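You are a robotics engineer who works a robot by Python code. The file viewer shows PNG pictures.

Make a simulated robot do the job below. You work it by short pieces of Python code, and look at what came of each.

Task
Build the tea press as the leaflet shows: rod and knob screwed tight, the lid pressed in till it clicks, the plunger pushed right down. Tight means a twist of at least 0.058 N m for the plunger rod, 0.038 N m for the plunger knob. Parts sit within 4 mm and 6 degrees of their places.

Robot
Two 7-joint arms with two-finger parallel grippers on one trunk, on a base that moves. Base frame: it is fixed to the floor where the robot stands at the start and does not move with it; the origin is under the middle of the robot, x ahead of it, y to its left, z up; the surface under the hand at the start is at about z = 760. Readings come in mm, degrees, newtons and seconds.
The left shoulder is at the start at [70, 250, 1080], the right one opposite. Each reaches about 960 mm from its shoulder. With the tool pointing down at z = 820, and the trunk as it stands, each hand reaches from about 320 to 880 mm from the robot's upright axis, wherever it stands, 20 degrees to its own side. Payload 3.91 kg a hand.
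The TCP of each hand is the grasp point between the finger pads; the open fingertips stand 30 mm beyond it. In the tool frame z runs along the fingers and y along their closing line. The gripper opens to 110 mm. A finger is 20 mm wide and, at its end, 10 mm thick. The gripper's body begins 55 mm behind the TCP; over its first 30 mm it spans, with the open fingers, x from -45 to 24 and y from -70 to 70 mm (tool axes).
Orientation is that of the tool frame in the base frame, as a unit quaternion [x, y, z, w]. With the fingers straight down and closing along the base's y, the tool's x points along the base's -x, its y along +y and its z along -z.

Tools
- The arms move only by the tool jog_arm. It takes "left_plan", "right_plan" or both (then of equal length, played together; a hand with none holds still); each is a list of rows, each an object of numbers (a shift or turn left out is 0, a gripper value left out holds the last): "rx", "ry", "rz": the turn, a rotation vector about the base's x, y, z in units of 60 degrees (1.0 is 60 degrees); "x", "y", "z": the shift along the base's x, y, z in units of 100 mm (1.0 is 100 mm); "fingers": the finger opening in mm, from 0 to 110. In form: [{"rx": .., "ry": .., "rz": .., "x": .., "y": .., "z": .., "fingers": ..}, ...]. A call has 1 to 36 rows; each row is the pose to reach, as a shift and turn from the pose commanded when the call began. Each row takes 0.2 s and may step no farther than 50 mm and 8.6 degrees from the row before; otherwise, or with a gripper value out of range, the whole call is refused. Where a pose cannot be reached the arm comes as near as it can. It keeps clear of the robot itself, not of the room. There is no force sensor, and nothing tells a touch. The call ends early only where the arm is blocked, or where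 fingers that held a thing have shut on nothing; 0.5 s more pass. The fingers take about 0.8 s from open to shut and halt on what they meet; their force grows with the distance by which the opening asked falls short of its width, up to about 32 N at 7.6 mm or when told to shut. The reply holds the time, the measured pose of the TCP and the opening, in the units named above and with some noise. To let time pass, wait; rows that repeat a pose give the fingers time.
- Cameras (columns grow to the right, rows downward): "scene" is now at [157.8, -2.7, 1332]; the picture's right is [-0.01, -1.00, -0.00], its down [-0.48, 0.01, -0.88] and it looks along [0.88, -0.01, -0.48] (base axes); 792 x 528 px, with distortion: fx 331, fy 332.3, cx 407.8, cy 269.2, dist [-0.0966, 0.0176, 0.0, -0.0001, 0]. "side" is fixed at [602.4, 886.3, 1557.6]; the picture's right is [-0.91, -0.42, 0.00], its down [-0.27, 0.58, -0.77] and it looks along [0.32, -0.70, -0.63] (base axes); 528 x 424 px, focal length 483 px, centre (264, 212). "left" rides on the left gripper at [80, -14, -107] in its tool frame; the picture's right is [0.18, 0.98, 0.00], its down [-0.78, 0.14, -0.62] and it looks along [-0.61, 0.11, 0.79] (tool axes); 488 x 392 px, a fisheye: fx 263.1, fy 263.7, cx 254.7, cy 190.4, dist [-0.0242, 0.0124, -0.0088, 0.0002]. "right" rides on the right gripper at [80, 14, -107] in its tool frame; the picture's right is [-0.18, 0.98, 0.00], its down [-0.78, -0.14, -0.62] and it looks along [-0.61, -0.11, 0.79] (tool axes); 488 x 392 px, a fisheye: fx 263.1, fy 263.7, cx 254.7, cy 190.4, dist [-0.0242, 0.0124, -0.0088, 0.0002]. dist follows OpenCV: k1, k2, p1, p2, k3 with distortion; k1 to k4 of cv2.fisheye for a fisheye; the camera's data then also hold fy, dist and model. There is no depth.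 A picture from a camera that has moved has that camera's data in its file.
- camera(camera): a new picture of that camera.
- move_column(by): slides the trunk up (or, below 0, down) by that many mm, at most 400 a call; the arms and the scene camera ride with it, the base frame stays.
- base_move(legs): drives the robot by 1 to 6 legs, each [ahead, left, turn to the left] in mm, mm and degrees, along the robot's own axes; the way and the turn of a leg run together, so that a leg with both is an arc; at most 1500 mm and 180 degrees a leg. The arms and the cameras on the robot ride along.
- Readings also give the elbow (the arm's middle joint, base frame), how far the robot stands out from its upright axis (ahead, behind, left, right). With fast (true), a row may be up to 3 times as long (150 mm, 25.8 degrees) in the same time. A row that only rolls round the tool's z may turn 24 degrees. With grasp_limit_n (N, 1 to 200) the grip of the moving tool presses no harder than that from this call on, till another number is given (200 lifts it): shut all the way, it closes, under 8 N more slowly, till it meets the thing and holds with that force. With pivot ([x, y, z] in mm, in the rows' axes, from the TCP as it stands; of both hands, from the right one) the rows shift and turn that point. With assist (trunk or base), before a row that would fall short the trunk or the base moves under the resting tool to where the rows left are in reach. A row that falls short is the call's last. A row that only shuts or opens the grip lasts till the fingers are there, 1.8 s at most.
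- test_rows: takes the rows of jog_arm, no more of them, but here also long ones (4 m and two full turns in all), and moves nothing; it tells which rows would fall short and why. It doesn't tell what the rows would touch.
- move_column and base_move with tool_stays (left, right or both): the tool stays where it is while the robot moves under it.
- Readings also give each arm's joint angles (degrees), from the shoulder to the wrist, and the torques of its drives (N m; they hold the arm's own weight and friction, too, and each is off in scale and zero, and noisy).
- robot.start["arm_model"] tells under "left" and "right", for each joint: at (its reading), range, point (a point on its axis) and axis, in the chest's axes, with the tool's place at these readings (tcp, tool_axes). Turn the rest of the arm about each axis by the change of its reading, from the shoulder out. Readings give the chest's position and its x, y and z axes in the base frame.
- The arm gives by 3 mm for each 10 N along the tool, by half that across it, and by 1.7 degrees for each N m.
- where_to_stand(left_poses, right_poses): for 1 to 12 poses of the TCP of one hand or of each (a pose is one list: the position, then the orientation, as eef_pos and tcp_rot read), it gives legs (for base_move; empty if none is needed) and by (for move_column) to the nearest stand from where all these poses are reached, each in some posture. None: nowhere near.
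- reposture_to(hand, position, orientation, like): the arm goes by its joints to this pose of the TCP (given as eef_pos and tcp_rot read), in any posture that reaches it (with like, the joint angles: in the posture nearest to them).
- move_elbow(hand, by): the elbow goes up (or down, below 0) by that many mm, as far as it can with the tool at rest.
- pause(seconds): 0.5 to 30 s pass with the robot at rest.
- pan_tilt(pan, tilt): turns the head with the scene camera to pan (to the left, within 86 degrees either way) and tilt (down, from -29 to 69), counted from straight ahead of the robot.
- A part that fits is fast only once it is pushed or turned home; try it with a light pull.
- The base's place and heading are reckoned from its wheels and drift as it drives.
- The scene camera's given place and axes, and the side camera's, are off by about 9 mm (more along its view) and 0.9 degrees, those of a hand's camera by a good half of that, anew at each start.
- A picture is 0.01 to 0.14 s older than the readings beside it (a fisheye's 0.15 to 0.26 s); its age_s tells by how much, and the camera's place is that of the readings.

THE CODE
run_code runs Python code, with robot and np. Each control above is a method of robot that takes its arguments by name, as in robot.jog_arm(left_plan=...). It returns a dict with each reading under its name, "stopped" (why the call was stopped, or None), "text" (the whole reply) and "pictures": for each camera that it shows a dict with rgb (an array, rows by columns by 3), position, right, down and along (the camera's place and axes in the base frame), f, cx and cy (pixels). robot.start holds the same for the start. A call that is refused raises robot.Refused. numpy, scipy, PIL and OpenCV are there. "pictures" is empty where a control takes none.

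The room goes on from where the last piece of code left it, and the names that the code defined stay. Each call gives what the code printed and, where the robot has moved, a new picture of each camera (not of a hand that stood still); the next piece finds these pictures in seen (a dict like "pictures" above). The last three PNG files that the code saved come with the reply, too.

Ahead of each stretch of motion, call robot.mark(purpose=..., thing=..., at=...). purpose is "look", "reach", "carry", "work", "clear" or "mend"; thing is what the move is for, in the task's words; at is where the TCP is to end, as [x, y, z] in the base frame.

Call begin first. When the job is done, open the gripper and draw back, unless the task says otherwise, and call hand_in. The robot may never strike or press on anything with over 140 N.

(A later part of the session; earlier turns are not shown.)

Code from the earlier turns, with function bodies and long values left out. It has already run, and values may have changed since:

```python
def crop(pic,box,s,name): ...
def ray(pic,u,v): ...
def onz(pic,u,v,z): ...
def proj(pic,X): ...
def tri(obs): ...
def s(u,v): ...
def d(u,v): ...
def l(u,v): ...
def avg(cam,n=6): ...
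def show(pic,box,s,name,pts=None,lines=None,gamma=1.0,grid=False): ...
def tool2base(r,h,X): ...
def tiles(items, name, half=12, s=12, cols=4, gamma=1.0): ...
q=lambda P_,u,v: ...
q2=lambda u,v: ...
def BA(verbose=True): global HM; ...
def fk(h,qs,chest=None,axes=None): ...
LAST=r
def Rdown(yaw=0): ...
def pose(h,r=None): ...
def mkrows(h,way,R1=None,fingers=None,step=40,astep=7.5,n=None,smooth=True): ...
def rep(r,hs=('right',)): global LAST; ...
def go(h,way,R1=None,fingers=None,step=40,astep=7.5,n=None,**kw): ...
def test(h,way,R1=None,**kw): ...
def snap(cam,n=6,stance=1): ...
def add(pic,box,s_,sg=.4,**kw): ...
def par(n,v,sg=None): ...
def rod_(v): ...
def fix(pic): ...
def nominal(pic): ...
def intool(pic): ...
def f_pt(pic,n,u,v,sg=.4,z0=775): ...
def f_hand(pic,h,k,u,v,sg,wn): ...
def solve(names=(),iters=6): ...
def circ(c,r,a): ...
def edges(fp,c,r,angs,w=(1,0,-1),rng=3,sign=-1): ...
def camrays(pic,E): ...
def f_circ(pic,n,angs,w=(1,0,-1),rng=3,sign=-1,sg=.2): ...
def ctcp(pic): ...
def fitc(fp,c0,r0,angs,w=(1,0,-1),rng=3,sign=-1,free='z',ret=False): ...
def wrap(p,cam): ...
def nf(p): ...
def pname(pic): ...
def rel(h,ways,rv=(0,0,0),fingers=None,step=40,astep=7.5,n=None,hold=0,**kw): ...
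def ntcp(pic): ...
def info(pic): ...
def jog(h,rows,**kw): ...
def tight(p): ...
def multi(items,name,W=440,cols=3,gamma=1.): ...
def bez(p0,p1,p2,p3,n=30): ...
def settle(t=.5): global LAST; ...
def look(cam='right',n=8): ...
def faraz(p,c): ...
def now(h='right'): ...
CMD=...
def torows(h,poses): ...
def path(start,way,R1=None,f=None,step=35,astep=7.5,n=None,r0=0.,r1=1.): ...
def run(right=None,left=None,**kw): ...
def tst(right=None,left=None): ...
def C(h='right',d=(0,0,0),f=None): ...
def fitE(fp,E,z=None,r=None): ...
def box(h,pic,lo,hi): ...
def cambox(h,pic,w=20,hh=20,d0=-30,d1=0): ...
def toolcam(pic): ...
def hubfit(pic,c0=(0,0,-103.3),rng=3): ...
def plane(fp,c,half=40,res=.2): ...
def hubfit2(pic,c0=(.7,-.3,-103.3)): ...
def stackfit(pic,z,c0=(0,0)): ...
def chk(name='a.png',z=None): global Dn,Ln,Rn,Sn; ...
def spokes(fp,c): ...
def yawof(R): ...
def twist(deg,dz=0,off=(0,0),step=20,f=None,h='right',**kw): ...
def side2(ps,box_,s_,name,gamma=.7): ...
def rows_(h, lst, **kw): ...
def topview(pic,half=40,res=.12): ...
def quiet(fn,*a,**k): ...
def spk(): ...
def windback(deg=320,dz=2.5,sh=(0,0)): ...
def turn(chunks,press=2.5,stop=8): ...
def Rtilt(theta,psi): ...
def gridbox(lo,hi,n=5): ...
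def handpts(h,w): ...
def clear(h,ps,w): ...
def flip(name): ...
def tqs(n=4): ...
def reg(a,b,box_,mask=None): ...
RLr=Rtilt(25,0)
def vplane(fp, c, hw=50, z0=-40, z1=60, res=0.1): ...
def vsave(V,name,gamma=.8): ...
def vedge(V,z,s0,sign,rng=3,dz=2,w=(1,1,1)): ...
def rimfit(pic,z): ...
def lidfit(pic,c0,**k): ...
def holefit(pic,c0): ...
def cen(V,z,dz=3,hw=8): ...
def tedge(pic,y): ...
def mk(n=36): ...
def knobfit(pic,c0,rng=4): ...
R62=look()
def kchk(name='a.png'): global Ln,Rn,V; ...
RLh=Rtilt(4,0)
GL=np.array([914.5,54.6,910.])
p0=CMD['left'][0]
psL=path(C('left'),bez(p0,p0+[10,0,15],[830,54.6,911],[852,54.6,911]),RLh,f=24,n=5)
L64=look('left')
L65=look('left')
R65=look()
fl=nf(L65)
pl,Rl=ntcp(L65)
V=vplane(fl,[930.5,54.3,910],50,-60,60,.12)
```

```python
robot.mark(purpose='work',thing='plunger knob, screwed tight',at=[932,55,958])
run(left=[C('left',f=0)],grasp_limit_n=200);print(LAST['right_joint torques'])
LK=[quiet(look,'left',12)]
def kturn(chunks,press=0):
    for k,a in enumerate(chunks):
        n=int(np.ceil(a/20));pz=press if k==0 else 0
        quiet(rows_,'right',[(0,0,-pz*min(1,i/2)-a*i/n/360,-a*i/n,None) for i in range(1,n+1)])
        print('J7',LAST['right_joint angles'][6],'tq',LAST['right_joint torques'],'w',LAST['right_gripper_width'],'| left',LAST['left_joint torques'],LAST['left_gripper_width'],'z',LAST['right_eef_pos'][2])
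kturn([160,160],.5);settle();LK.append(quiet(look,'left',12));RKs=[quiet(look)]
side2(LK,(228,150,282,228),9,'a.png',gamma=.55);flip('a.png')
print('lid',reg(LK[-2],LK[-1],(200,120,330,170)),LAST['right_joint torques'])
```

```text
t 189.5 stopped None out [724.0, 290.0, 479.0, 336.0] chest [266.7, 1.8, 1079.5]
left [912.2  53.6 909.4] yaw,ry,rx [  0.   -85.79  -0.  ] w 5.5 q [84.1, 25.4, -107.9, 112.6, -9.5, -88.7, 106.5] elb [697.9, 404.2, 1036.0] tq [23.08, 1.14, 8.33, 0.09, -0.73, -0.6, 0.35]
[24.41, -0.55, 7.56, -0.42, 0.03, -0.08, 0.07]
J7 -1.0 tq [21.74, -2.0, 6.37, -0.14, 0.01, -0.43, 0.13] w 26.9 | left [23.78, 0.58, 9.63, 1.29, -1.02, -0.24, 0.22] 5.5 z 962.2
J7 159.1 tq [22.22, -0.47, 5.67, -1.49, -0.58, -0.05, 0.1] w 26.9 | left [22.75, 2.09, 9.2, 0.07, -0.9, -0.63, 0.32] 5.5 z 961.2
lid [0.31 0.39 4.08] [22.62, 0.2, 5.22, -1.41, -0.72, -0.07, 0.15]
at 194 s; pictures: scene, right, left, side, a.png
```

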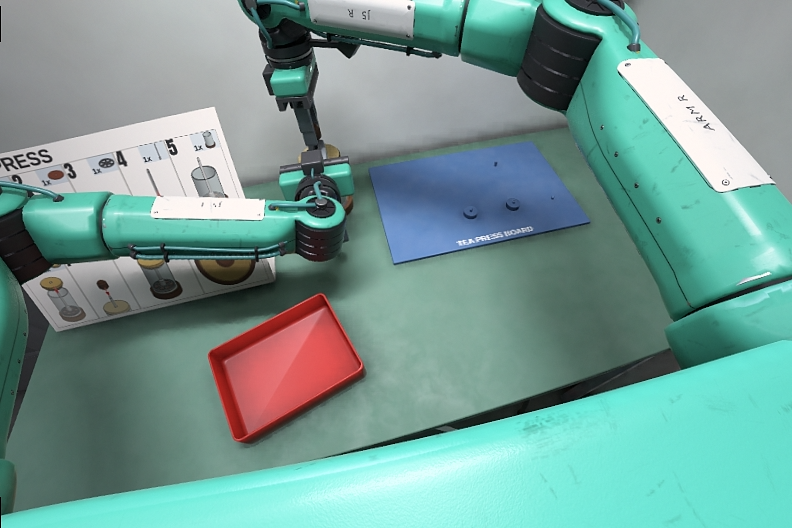

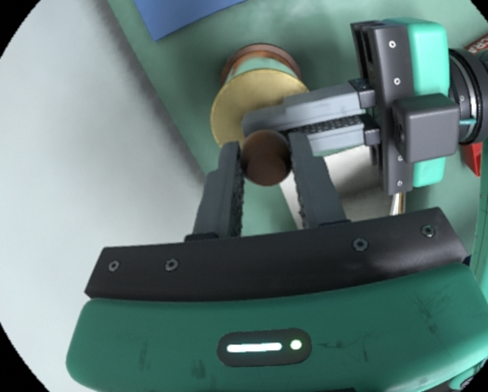

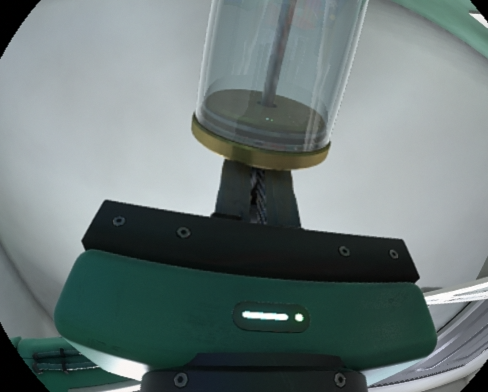

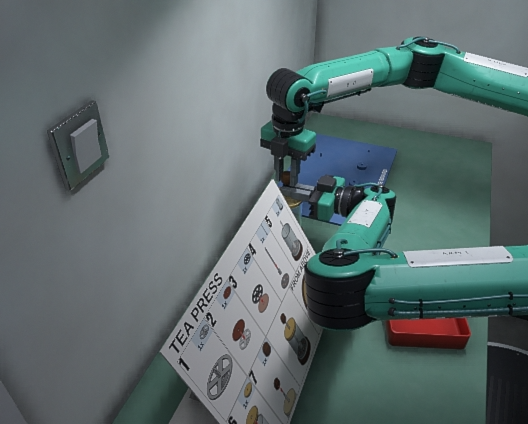

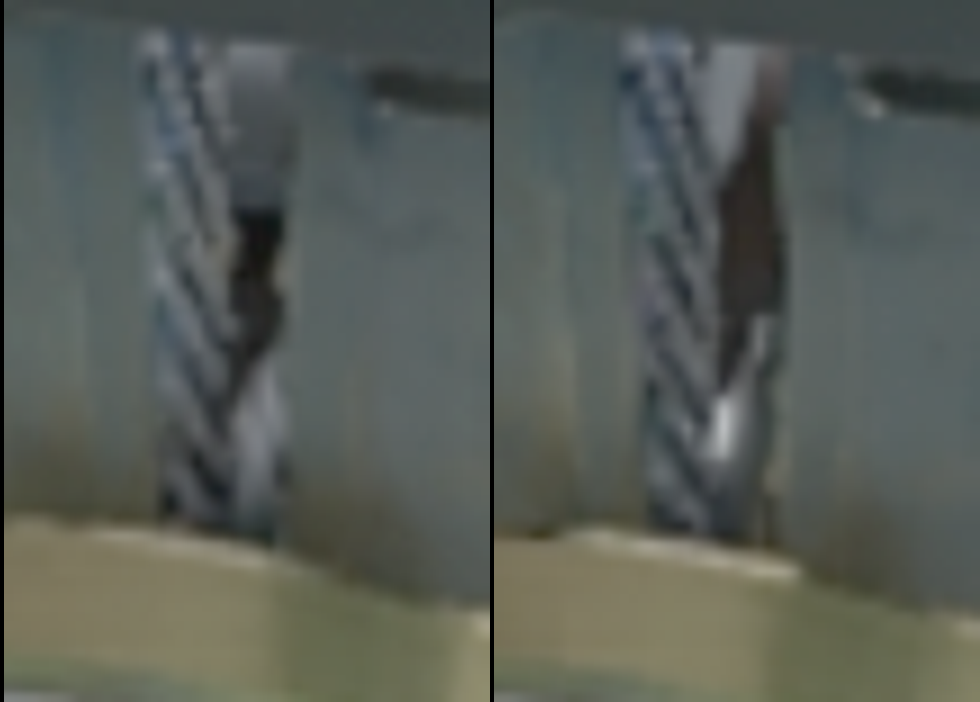

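```python
def kback(unl=3.0,ang=320,w=38):
    n=int(np.ceil(ang/23))
    lst=[(0,0,unl,0,None),(0,0,unl,0,w)]+[(0,0,unl,ang*i/n,None) for i in range(1,n+1)]+[(0,0,unl,ang,0)]
    quiet(rows_,'right',lst)
    print('back: J7',LAST['right_joint angles'][6],'tq',LAST['right_joint torques'],'w',LAST['right_gripper_width'],'pos',LAST['right_eef_pos'],'cmd',CMD['right'][0])
robot.mark(purpose='work',thing='plunger knob',at=[932.8,54.5,959])
kback()
kturn([160,160],press=2.0)
```

```text
back: J7 -160.6 tq [26.5, -0.51, 9.08, -0.3, -0.07, 0.03, 0.15] w 26.7 pos [932.7, 55.1, 960.9] cmd [932.8   54.5  960.61]
J7 -0.7 tq [25.5, -1.48, 7.46, -1.34, -0.43, -0.68, 0.06] w 26.7 | left [22.88, -0.9, 9.19, 1.39, -1.11, -0.22, 0.32] 5.7 z 959.6
J7 159.4 tq [24.68, 0.02, 6.63, -1.55, -0.34, 0.1, 0.23] w 26.7 | left [22.3, 2.0, 8.15, 1.66, -0.87, -0.73, 0.28] 5.7 z 960.2
at 202 s; pictures: scene, side
```

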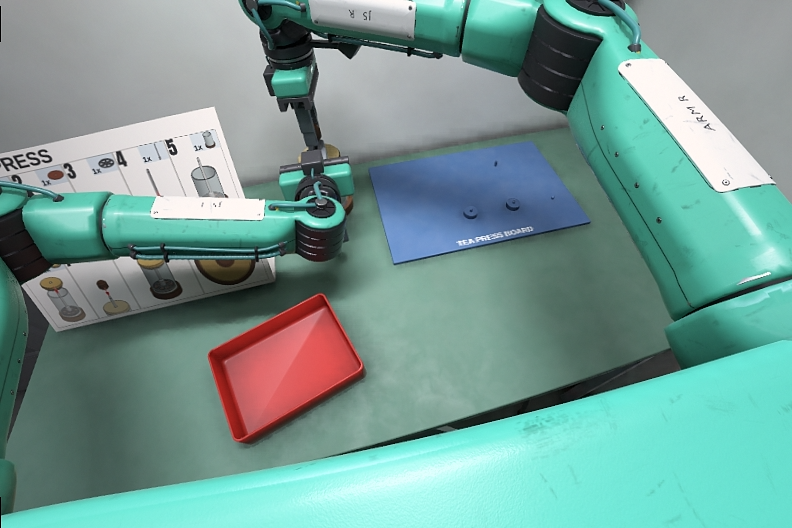

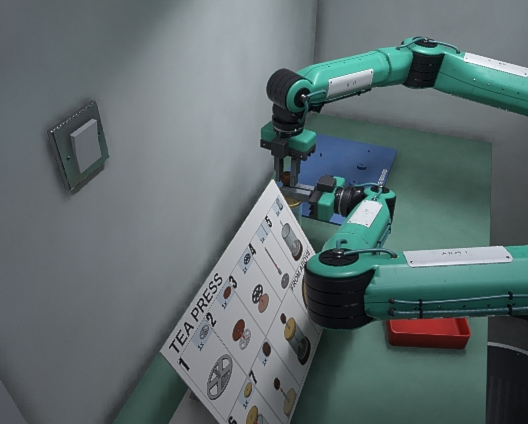

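```python
o=tqs(3)
Rn=quiet(look)
from PIL import Image
im=Image.fromarray(np.clip(Rn['rgb'],0,255).astype(np.uint8)).resize((976,784),Image.LANCZOS);im.save('a.png')
print(LAST['left_gripper_width'])
```

```text
J7 [0.14 0.08 0.08] mean [24.72  0.02  6.9  -1.4  -0.39 -0.05  0.1 ]
5.7
at 204 s; pictures: scene, side, a.png
```

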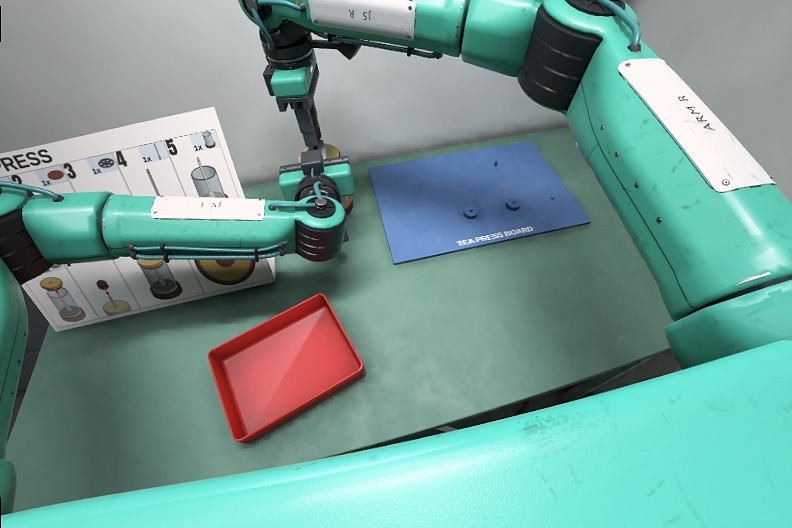

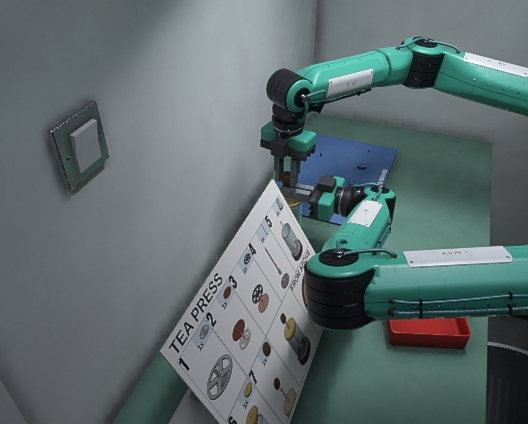

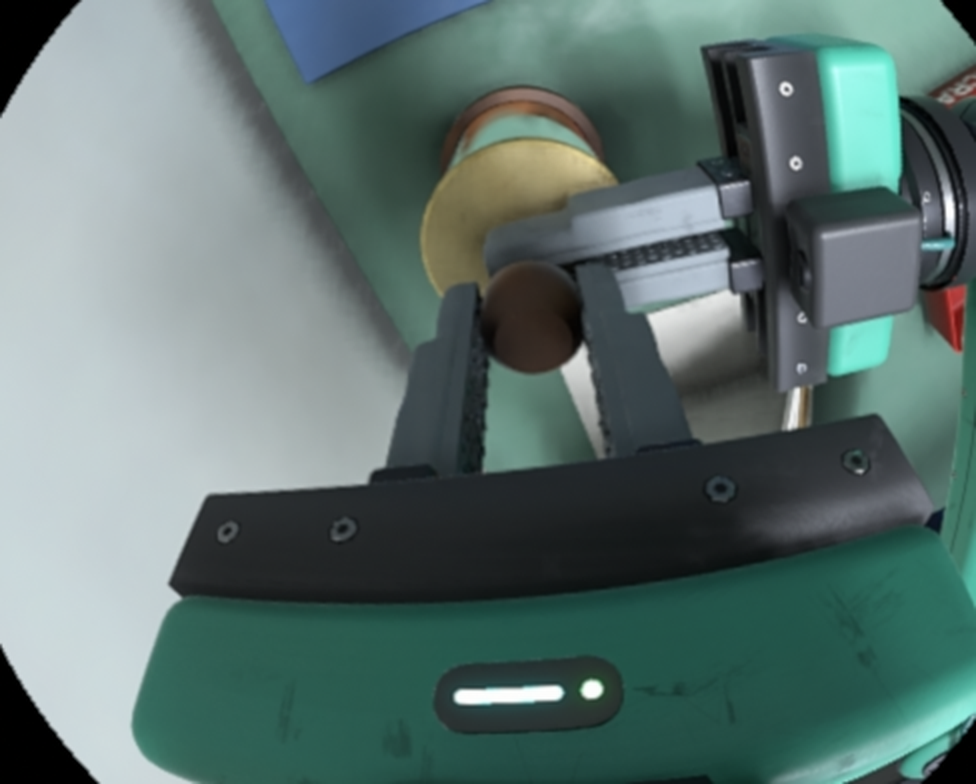

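```python
R2=Rn; L2=quiet(look,'left',10)
robot.mark(purpose='work',thing='plunger knob',at=[932.8,54.5,958])
kback(unl=2.2)
kturn([160,160],press=2.0)
o=tqs(3)
R3=quiet(look); L3=quiet(look,'left',10)
def pair(a,b,name,s=2,box=None):
    A=np.clip(a['rgb'],0,255).astype(np.uint8);B=np.clip(b['rgb'],0,255).astype(np.uint8)
    if box: A=A[box[1]:box[3],box[0]:box[2]];B=B[box[1]:box[3],box[0]:box[2]]
    M=np.hstack([A,B]);Image.fromarray(M).resize((int(M.shape[1]*s),int(M.shape[0]*s)),Image.LANCZOS).save(name)
pair(L2,L3,'a.png',1.6);pair(R2,R3,'b.png',4,(190,30,350,200))
```

```text
back: J7 -160.7 tq [26.83, -0.67, 8.17, -0.27, -0.19, 0.01, 0.12] w 26.5 pos [931.6, 54.5, 959.8] cmd [932.8   54.5  959.92]
J7 -0.4 tq [25.88, -0.46, 7.87, -0.46, -0.29, -0.04, 0.1] w 26.5 | left [22.74, 0.7, 8.88, 0.51, -0.87, -0.58, 0.23] 5.7 z 958.9
J7 159.7 tq [25.02, -0.23, 7.37, -1.19, -0.03, 0.07, 0.16] w 26.5 | left [22.92, 1.48, 8.06, 0.18, -0.64, -0.57, 0.21] 5.7 z 958.5
J7 [0.08 0.11 0.09] mean [25.04 -0.43  7.12 -1.   -0.17  0.15  0.09]
at 214 s; pictures: scene, side, a.png, b.png
```

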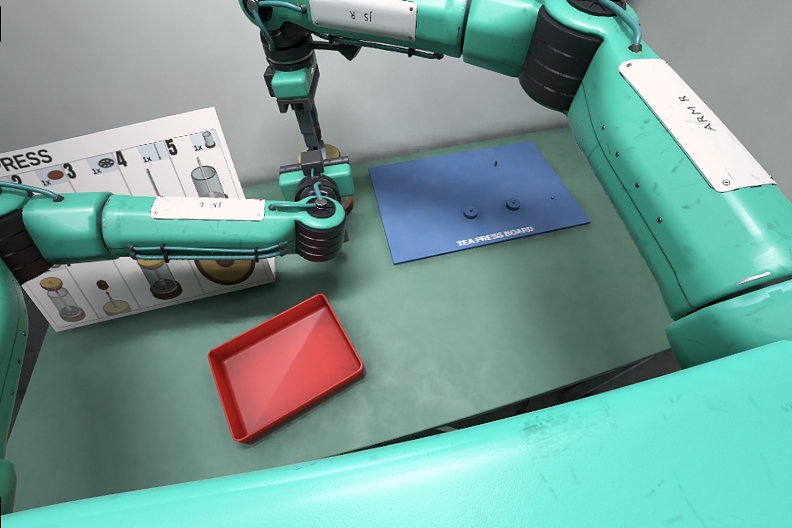

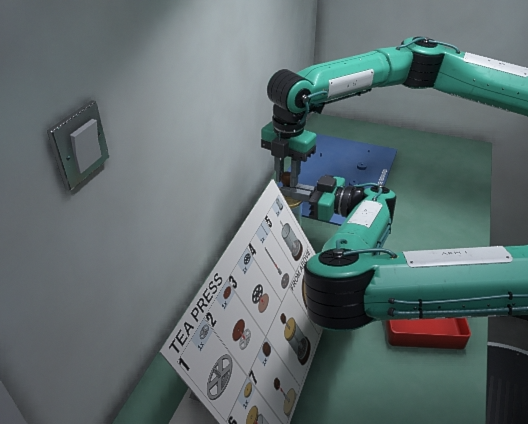

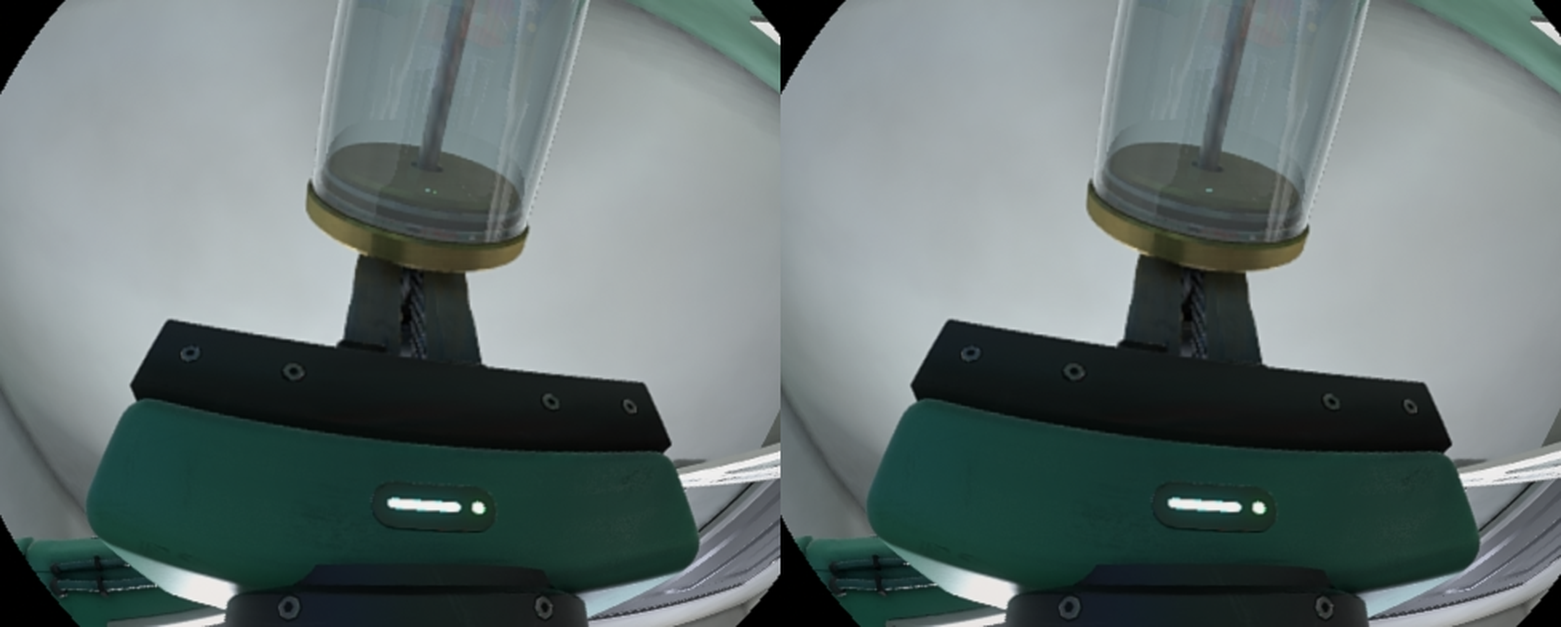

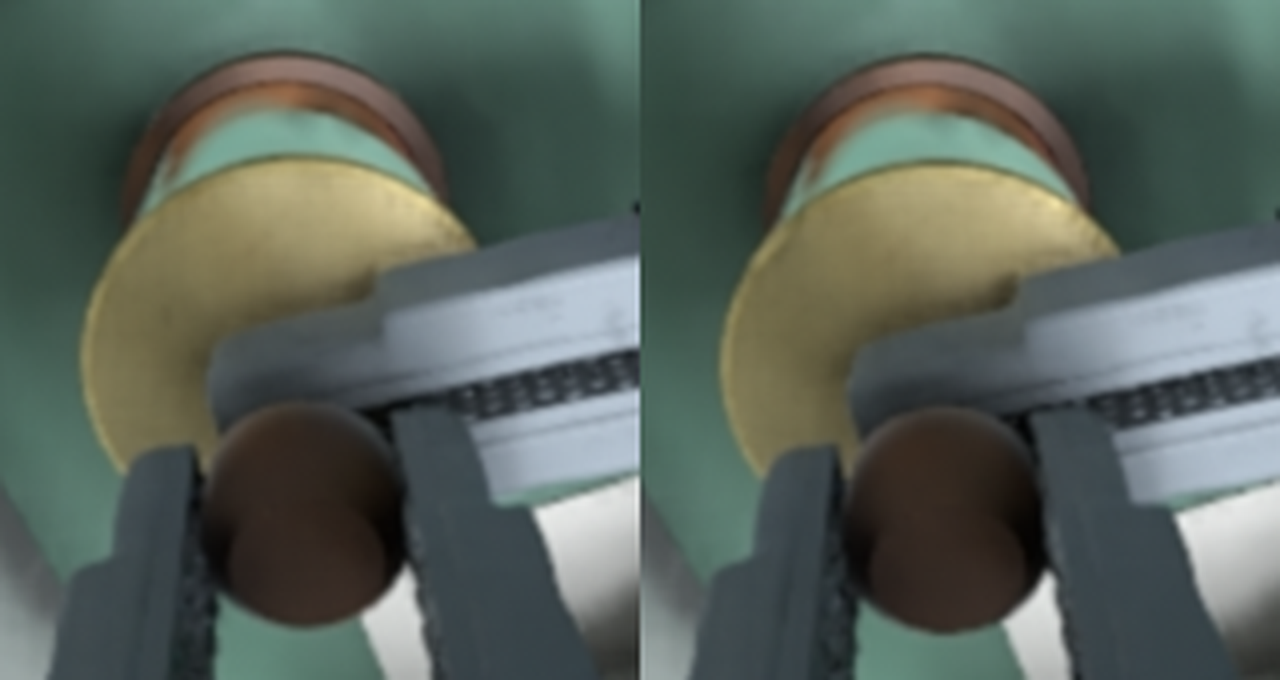

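```python
robot.mark(purpose='work',thing='plunger knob',at=[932.8,54.5,957])
kback(unl=2.0)
kturn([160,160],press=2.0)
o=tqs(3)
R4=quiet(look); L4=quiet(look,'left',10)
pair(L3,L4,'a.png',3,(170,0,390,240));pair(R3,R4,'b.png',4,(190,30,350,200))
```

```text
back: J7 -160.8 tq [27.49, -0.61, 8.87, 0.01, 0.11, -0.09, 0.19] w 26.5 pos [931.3, 54.7, 959.6] cmd [932.8   54.5  959.03]
J7 -0.5 tq [24.9, -2.28, 8.04, -0.62, 0.06, -0.78, 0.22] w 26.5 | left [23.43, -1.76, 8.93, 0.85, -0.86, -0.15, 0.13] 5.6 z 958.4
J7 159.3 tq [24.03, 0.01, 6.04, -1.62, -0.3, -0.14, 0.25] w 26.5 | left [22.62, 1.15, 8.66, -1.38, -0.76, -0.72, 0.28] 5.5 z 958.3
J7 [0.17 0.18 0.17] mean [23.53  0.16  6.27 -1.14 -0.38 -0.1   0.17]
at 224 s; pictures: scene, side, a.png, b.png
```

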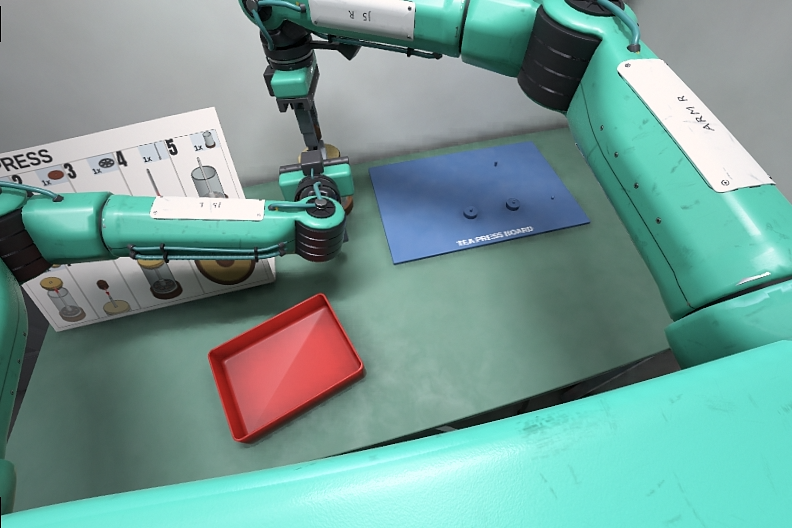

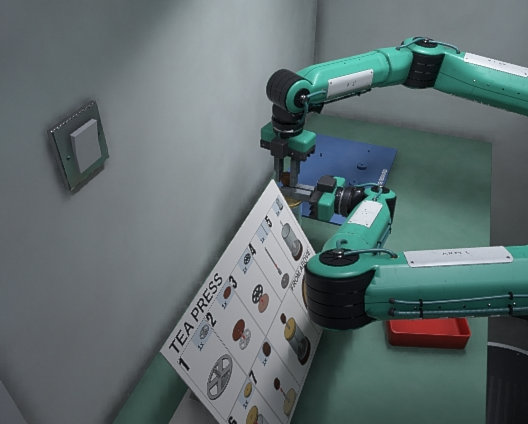

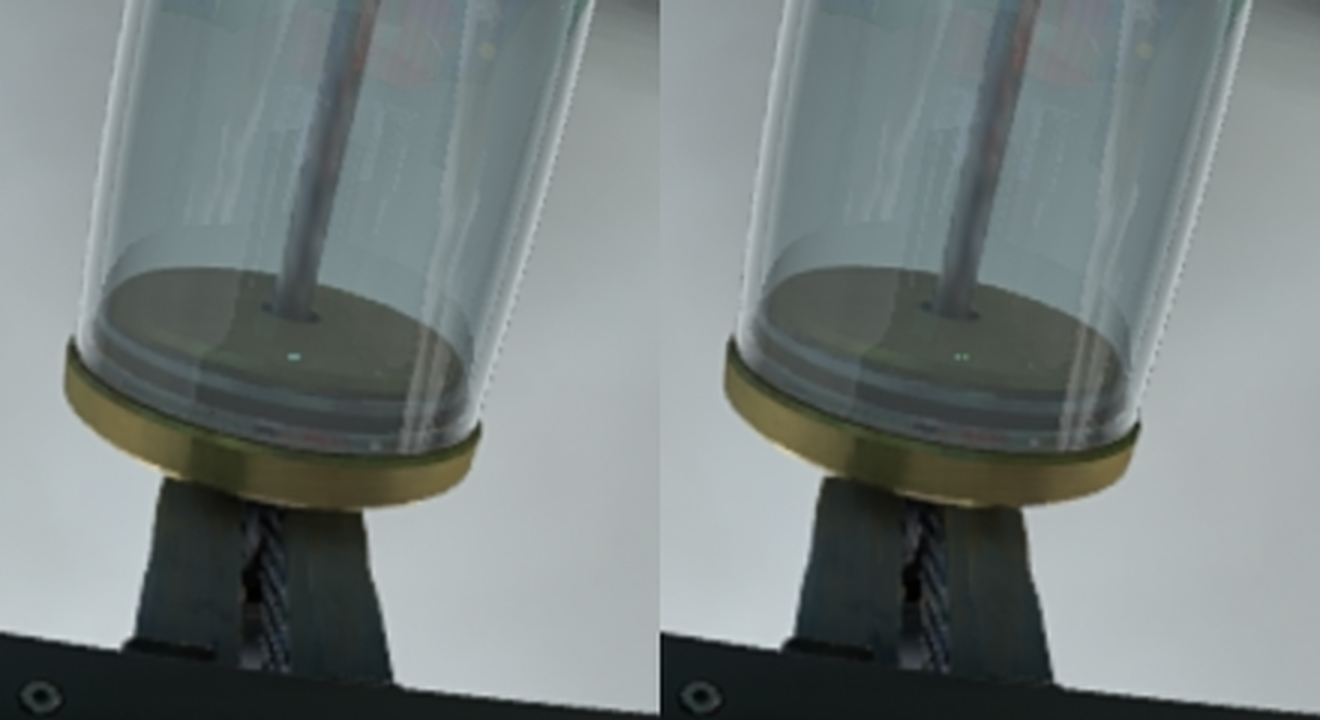

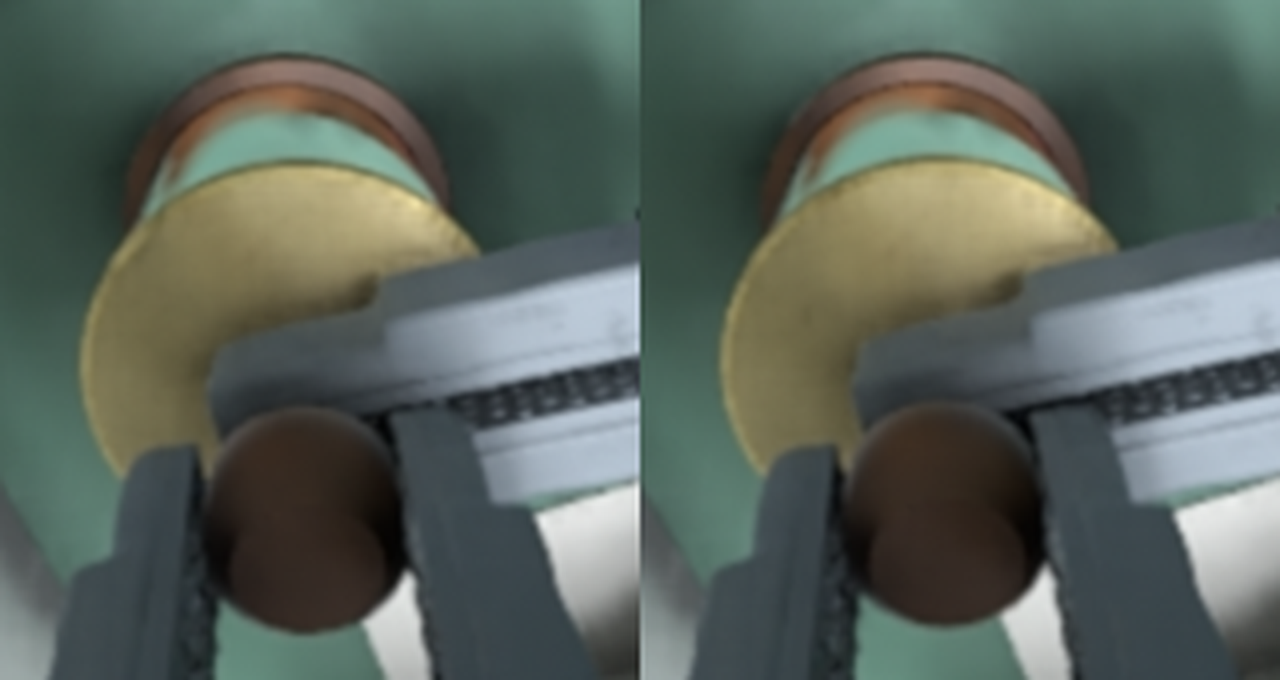

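```python
o=tqs(8)
print(o[:,6].mean(),o[:,6].std())
```

```text
J7 [0.12 0.1  0.12 0.23 0.23 0.14 0.11 0.13] mean [23.32  0.21  6.19 -1.32 -0.35 -0.05  0.15]
0.1475 0.04892596447695232
at 228 s; pictures: scene, side
```

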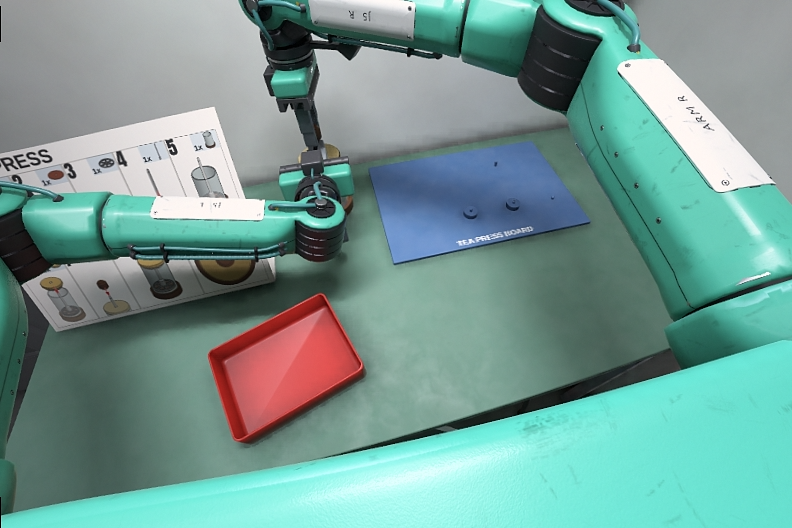

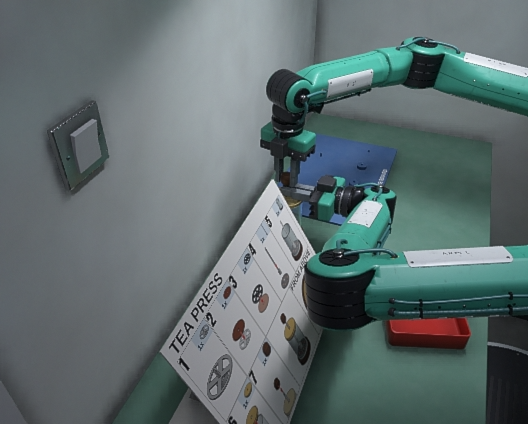

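```python
robot.mark(purpose='work',thing='plunger knob',at=[932.8,54.5,957])
kback(unl=2.6,ang=180)
kturn([60,60,60],press=1.0)
o=tqs(4)
```

```text
back: J7 -20.7 tq [27.94, -1.04, 8.89, 0.43, 0.14, -0.09, 0.14] w 26.5 pos [930.6, 54.8, 958.2] cmd [932.8   54.5  958.74]
J7 39.7 tq [28.61, -2.55, 9.98, 0.31, 0.22, -0.18, 0.16] w 26.5 | left [21.55, 0.18, 9.13, -0.4, -0.97, -0.24, 0.33] 5.5 z 957.9
J7 99.4 tq [26.97, -1.83, 9.26, -0.84, 0.03, -0.13, 0.28] w 26.5 | left [22.69, -0.56, 8.88, 0.36, -0.97, -0.48, 0.19] 5.5 z 958.3
J7 159.5 tq [26.61, -2.11, 9.26, -0.75, 0.22, -0.48, 0.23] w 26.5 | left [21.96, -1.46, 8.49, 1.39, -1.0, -0.2, 0.21] 5.5 z 958.3
J7 [0.16 0.19 0.19 0.12] mean [26.65 -2.01  9.02 -0.99  0.08 -0.46  0.17]
at 236 s; pictures: scene, left, side
```

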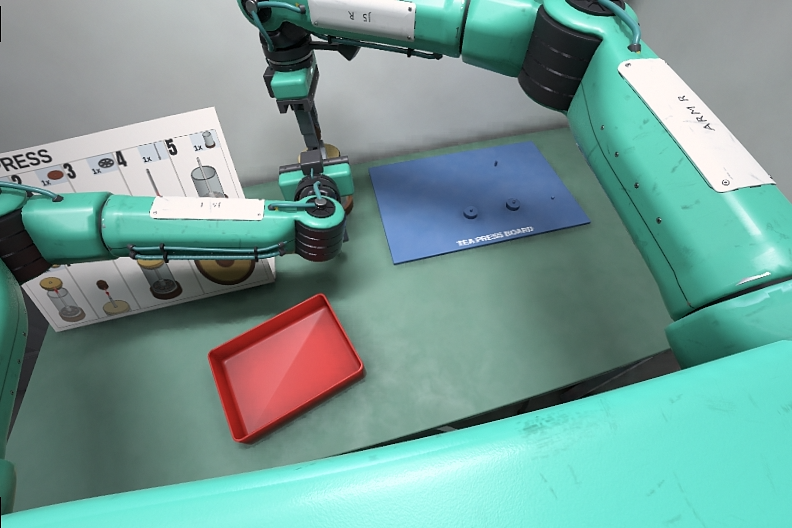

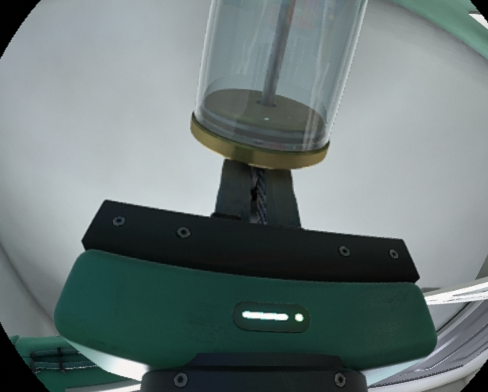

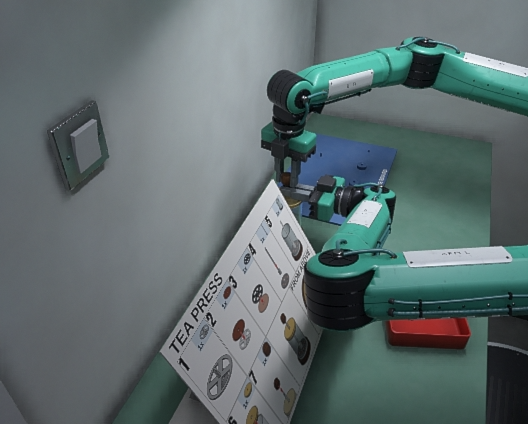

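```python
endL=np.array([800,54,893.])
p0=CMD['left'][0]
ps=[C('left',f=26)]+path(C('left'),bez(p0,p0+[-50,0,1],[835,54,912],endL),R1=RLr,f=56,step=25,r0=.45,r1=1.)
for p in ps: print(np.round(p[0],1),np.round(p[1].apply([0,0,1]),2),p[2])
clear('left',ps[3:],56);tst(None,ps)
```

```text
[915.   54.9 911. ] [ 1.    0.   -0.07] 26
[905.2  54.9 911.2] [ 1.    0.   -0.07] 56
[885.5  54.8 911.3] [ 1.    0.   -0.07] 56
[865.9  54.6 910.8] [ 1.    0.   -0.07] 56
[846.3  54.4 908.7] [ 0.99  0.   -0.16] 56
[827.1  54.2 904.4] [ 0.96  0.   -0.27] 56
[808.8  54.  897.4] [ 0.93  0.   -0.37] 56
[800.  54. 893.] [ 0.91  0.   -0.42] 56
clearance beaker, leaflet, board, wall [ 15.43  51.35  42.89 166.31]
every row is in reach
at 236 s; pictures: scene, side
```

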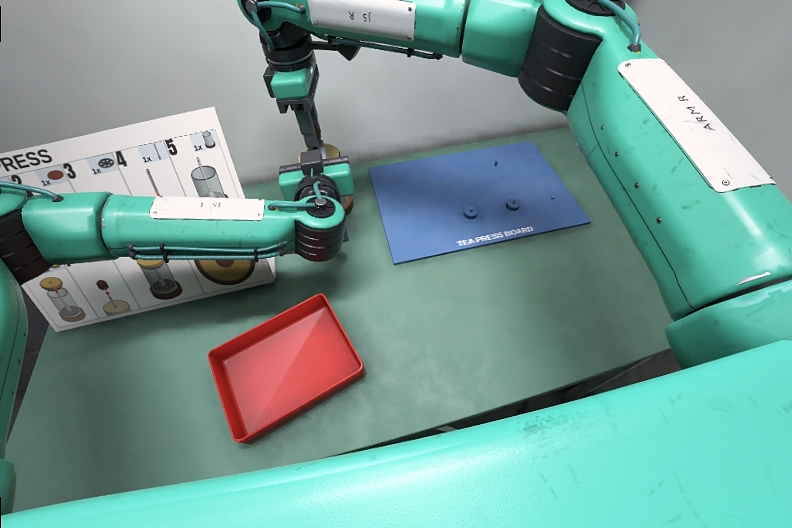

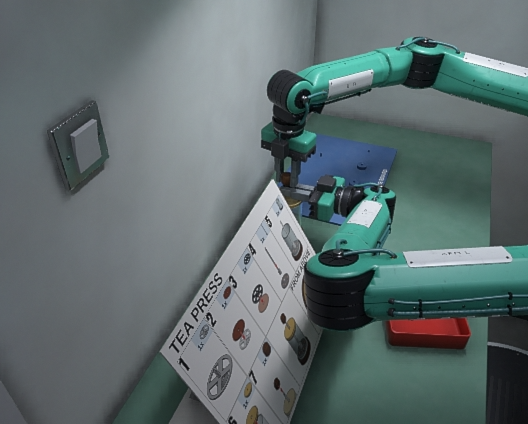

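```python
robot.mark(purpose='clear',thing='plunger rod',at=list(endL))
quiet(lambda: run(left=ps)); settle()
print(LAST['right_joint torques'],LAST['right_eef_pos'],LAST['left_eef_pos'],LAST['stopped'])
L5=quiet(look,'left',12)
Image.fromarray(np.clip(L5['rgb'],0,255).astype(np.uint8)[::-1,::-1]).resize((976,784),Image.LANCZOS).save('a.png')
V5=vplane(nf(L5),[930.5,54.3,860],55,-110,110,.22);vsave(V5,'b.png')
V5k=vplane(nf(L5),[930.5,54.3,920],45,-50,45,.1);vsave(V5k,'c.png')
```

```text
[26.99, -0.85, 9.01, -0.25, 0.11, -0.14, 0.11] [930.5, 54.0, 956.8] [798.0, 52.9, 894.3] None
at 239 s; pictures: scene, left, side, a.png, b.png, c.png
```

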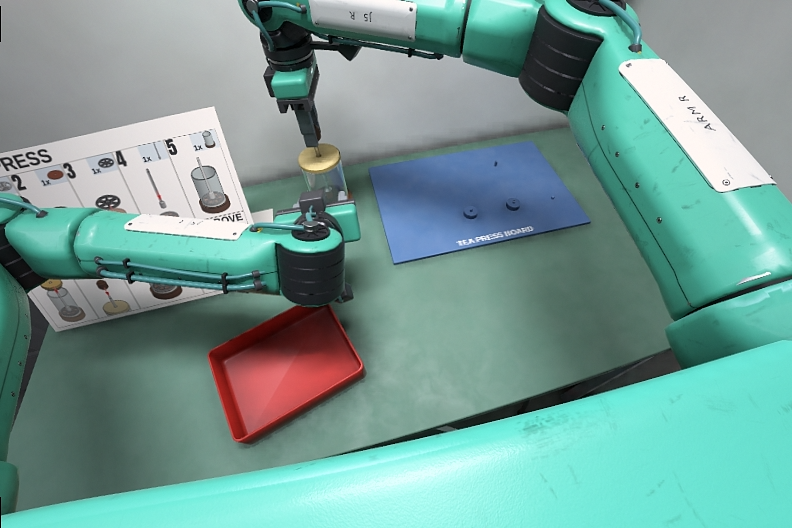

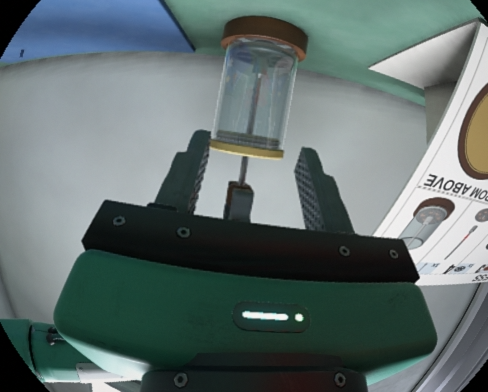

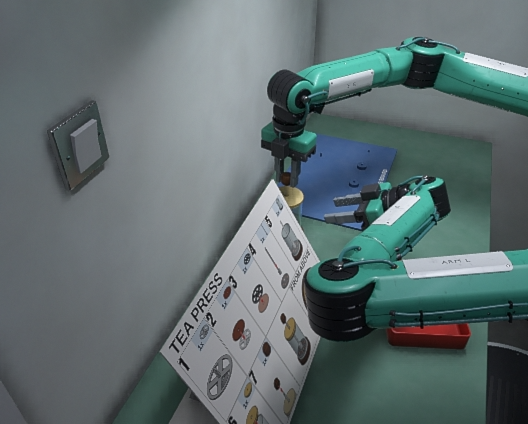

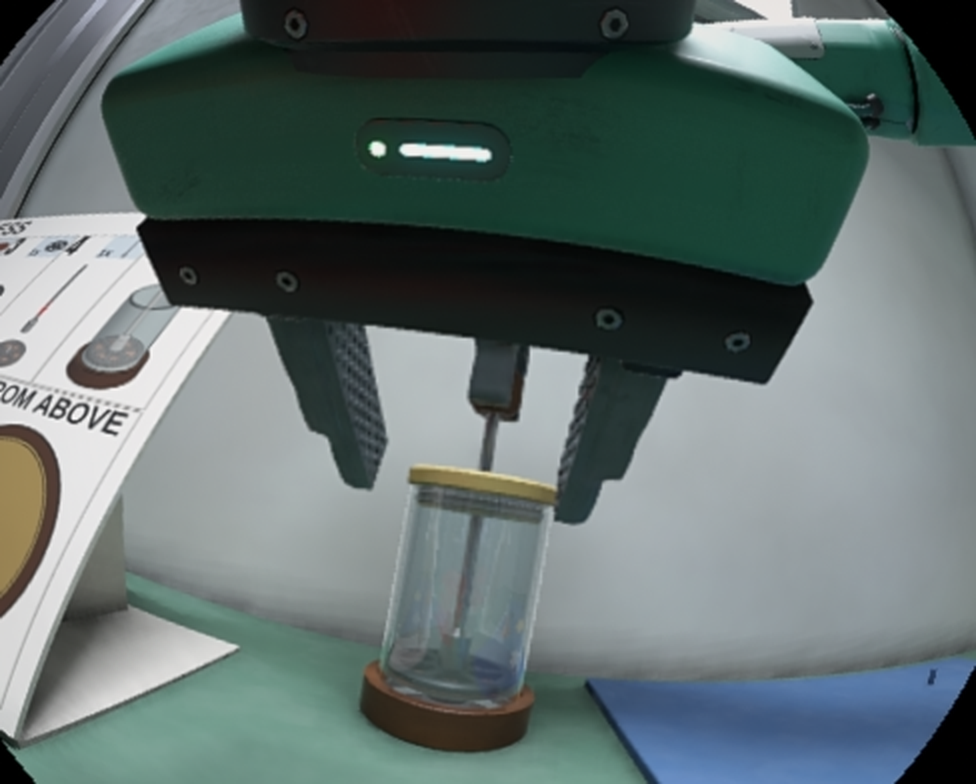

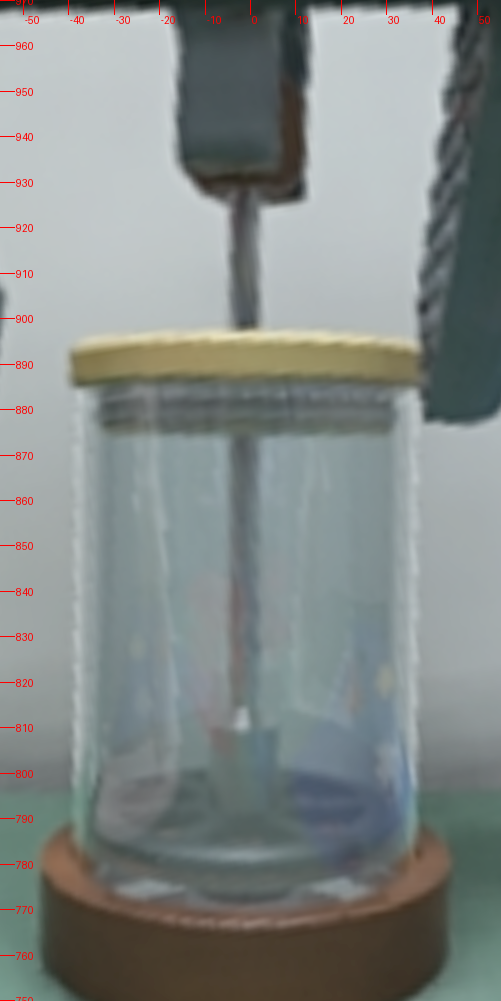

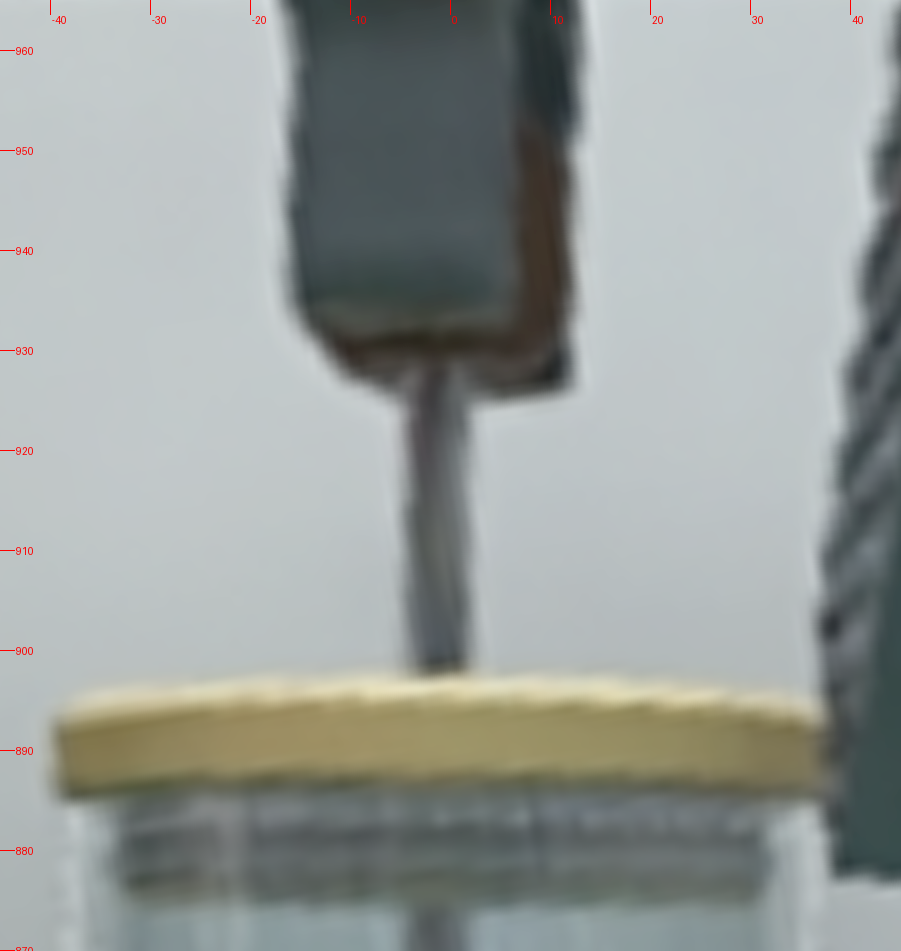

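```python
robot.mark(purpose='work',thing='plunger',at=list(CMD['right'][0]+[0,0,-6]))
quiet(rows_,'right',[(0,0,-2,0,None),(0,0,-4,0,None),(0,0,-6,0,None)]);settle()
print(LAST['right_joint torques'],LAST['right_eef_pos'],CMD['right'][0])
L6=quiet(look,'left',12)
V6=vplane(nf(L6),[930.5,54.3,860],55,-110,110,.22)
vsave((np.hstack([V5[0],V6[0]]),V5[1],V5[2]),'b.png')
V6k=vplane(nf(L6),[930.5,54.3,920],45,-50,45,.1);vsave(V6k,'c.png')
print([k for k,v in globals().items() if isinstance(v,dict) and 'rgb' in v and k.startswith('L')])
```

```text
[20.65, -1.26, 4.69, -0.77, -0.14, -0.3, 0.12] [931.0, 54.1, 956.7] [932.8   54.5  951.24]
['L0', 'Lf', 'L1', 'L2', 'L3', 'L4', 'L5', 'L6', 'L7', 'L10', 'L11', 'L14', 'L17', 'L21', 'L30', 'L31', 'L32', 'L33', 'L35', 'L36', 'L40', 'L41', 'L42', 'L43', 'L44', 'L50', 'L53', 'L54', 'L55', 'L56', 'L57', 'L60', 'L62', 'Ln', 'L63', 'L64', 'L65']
at 240 s; pictures: scene, side, b.png, c.png
```

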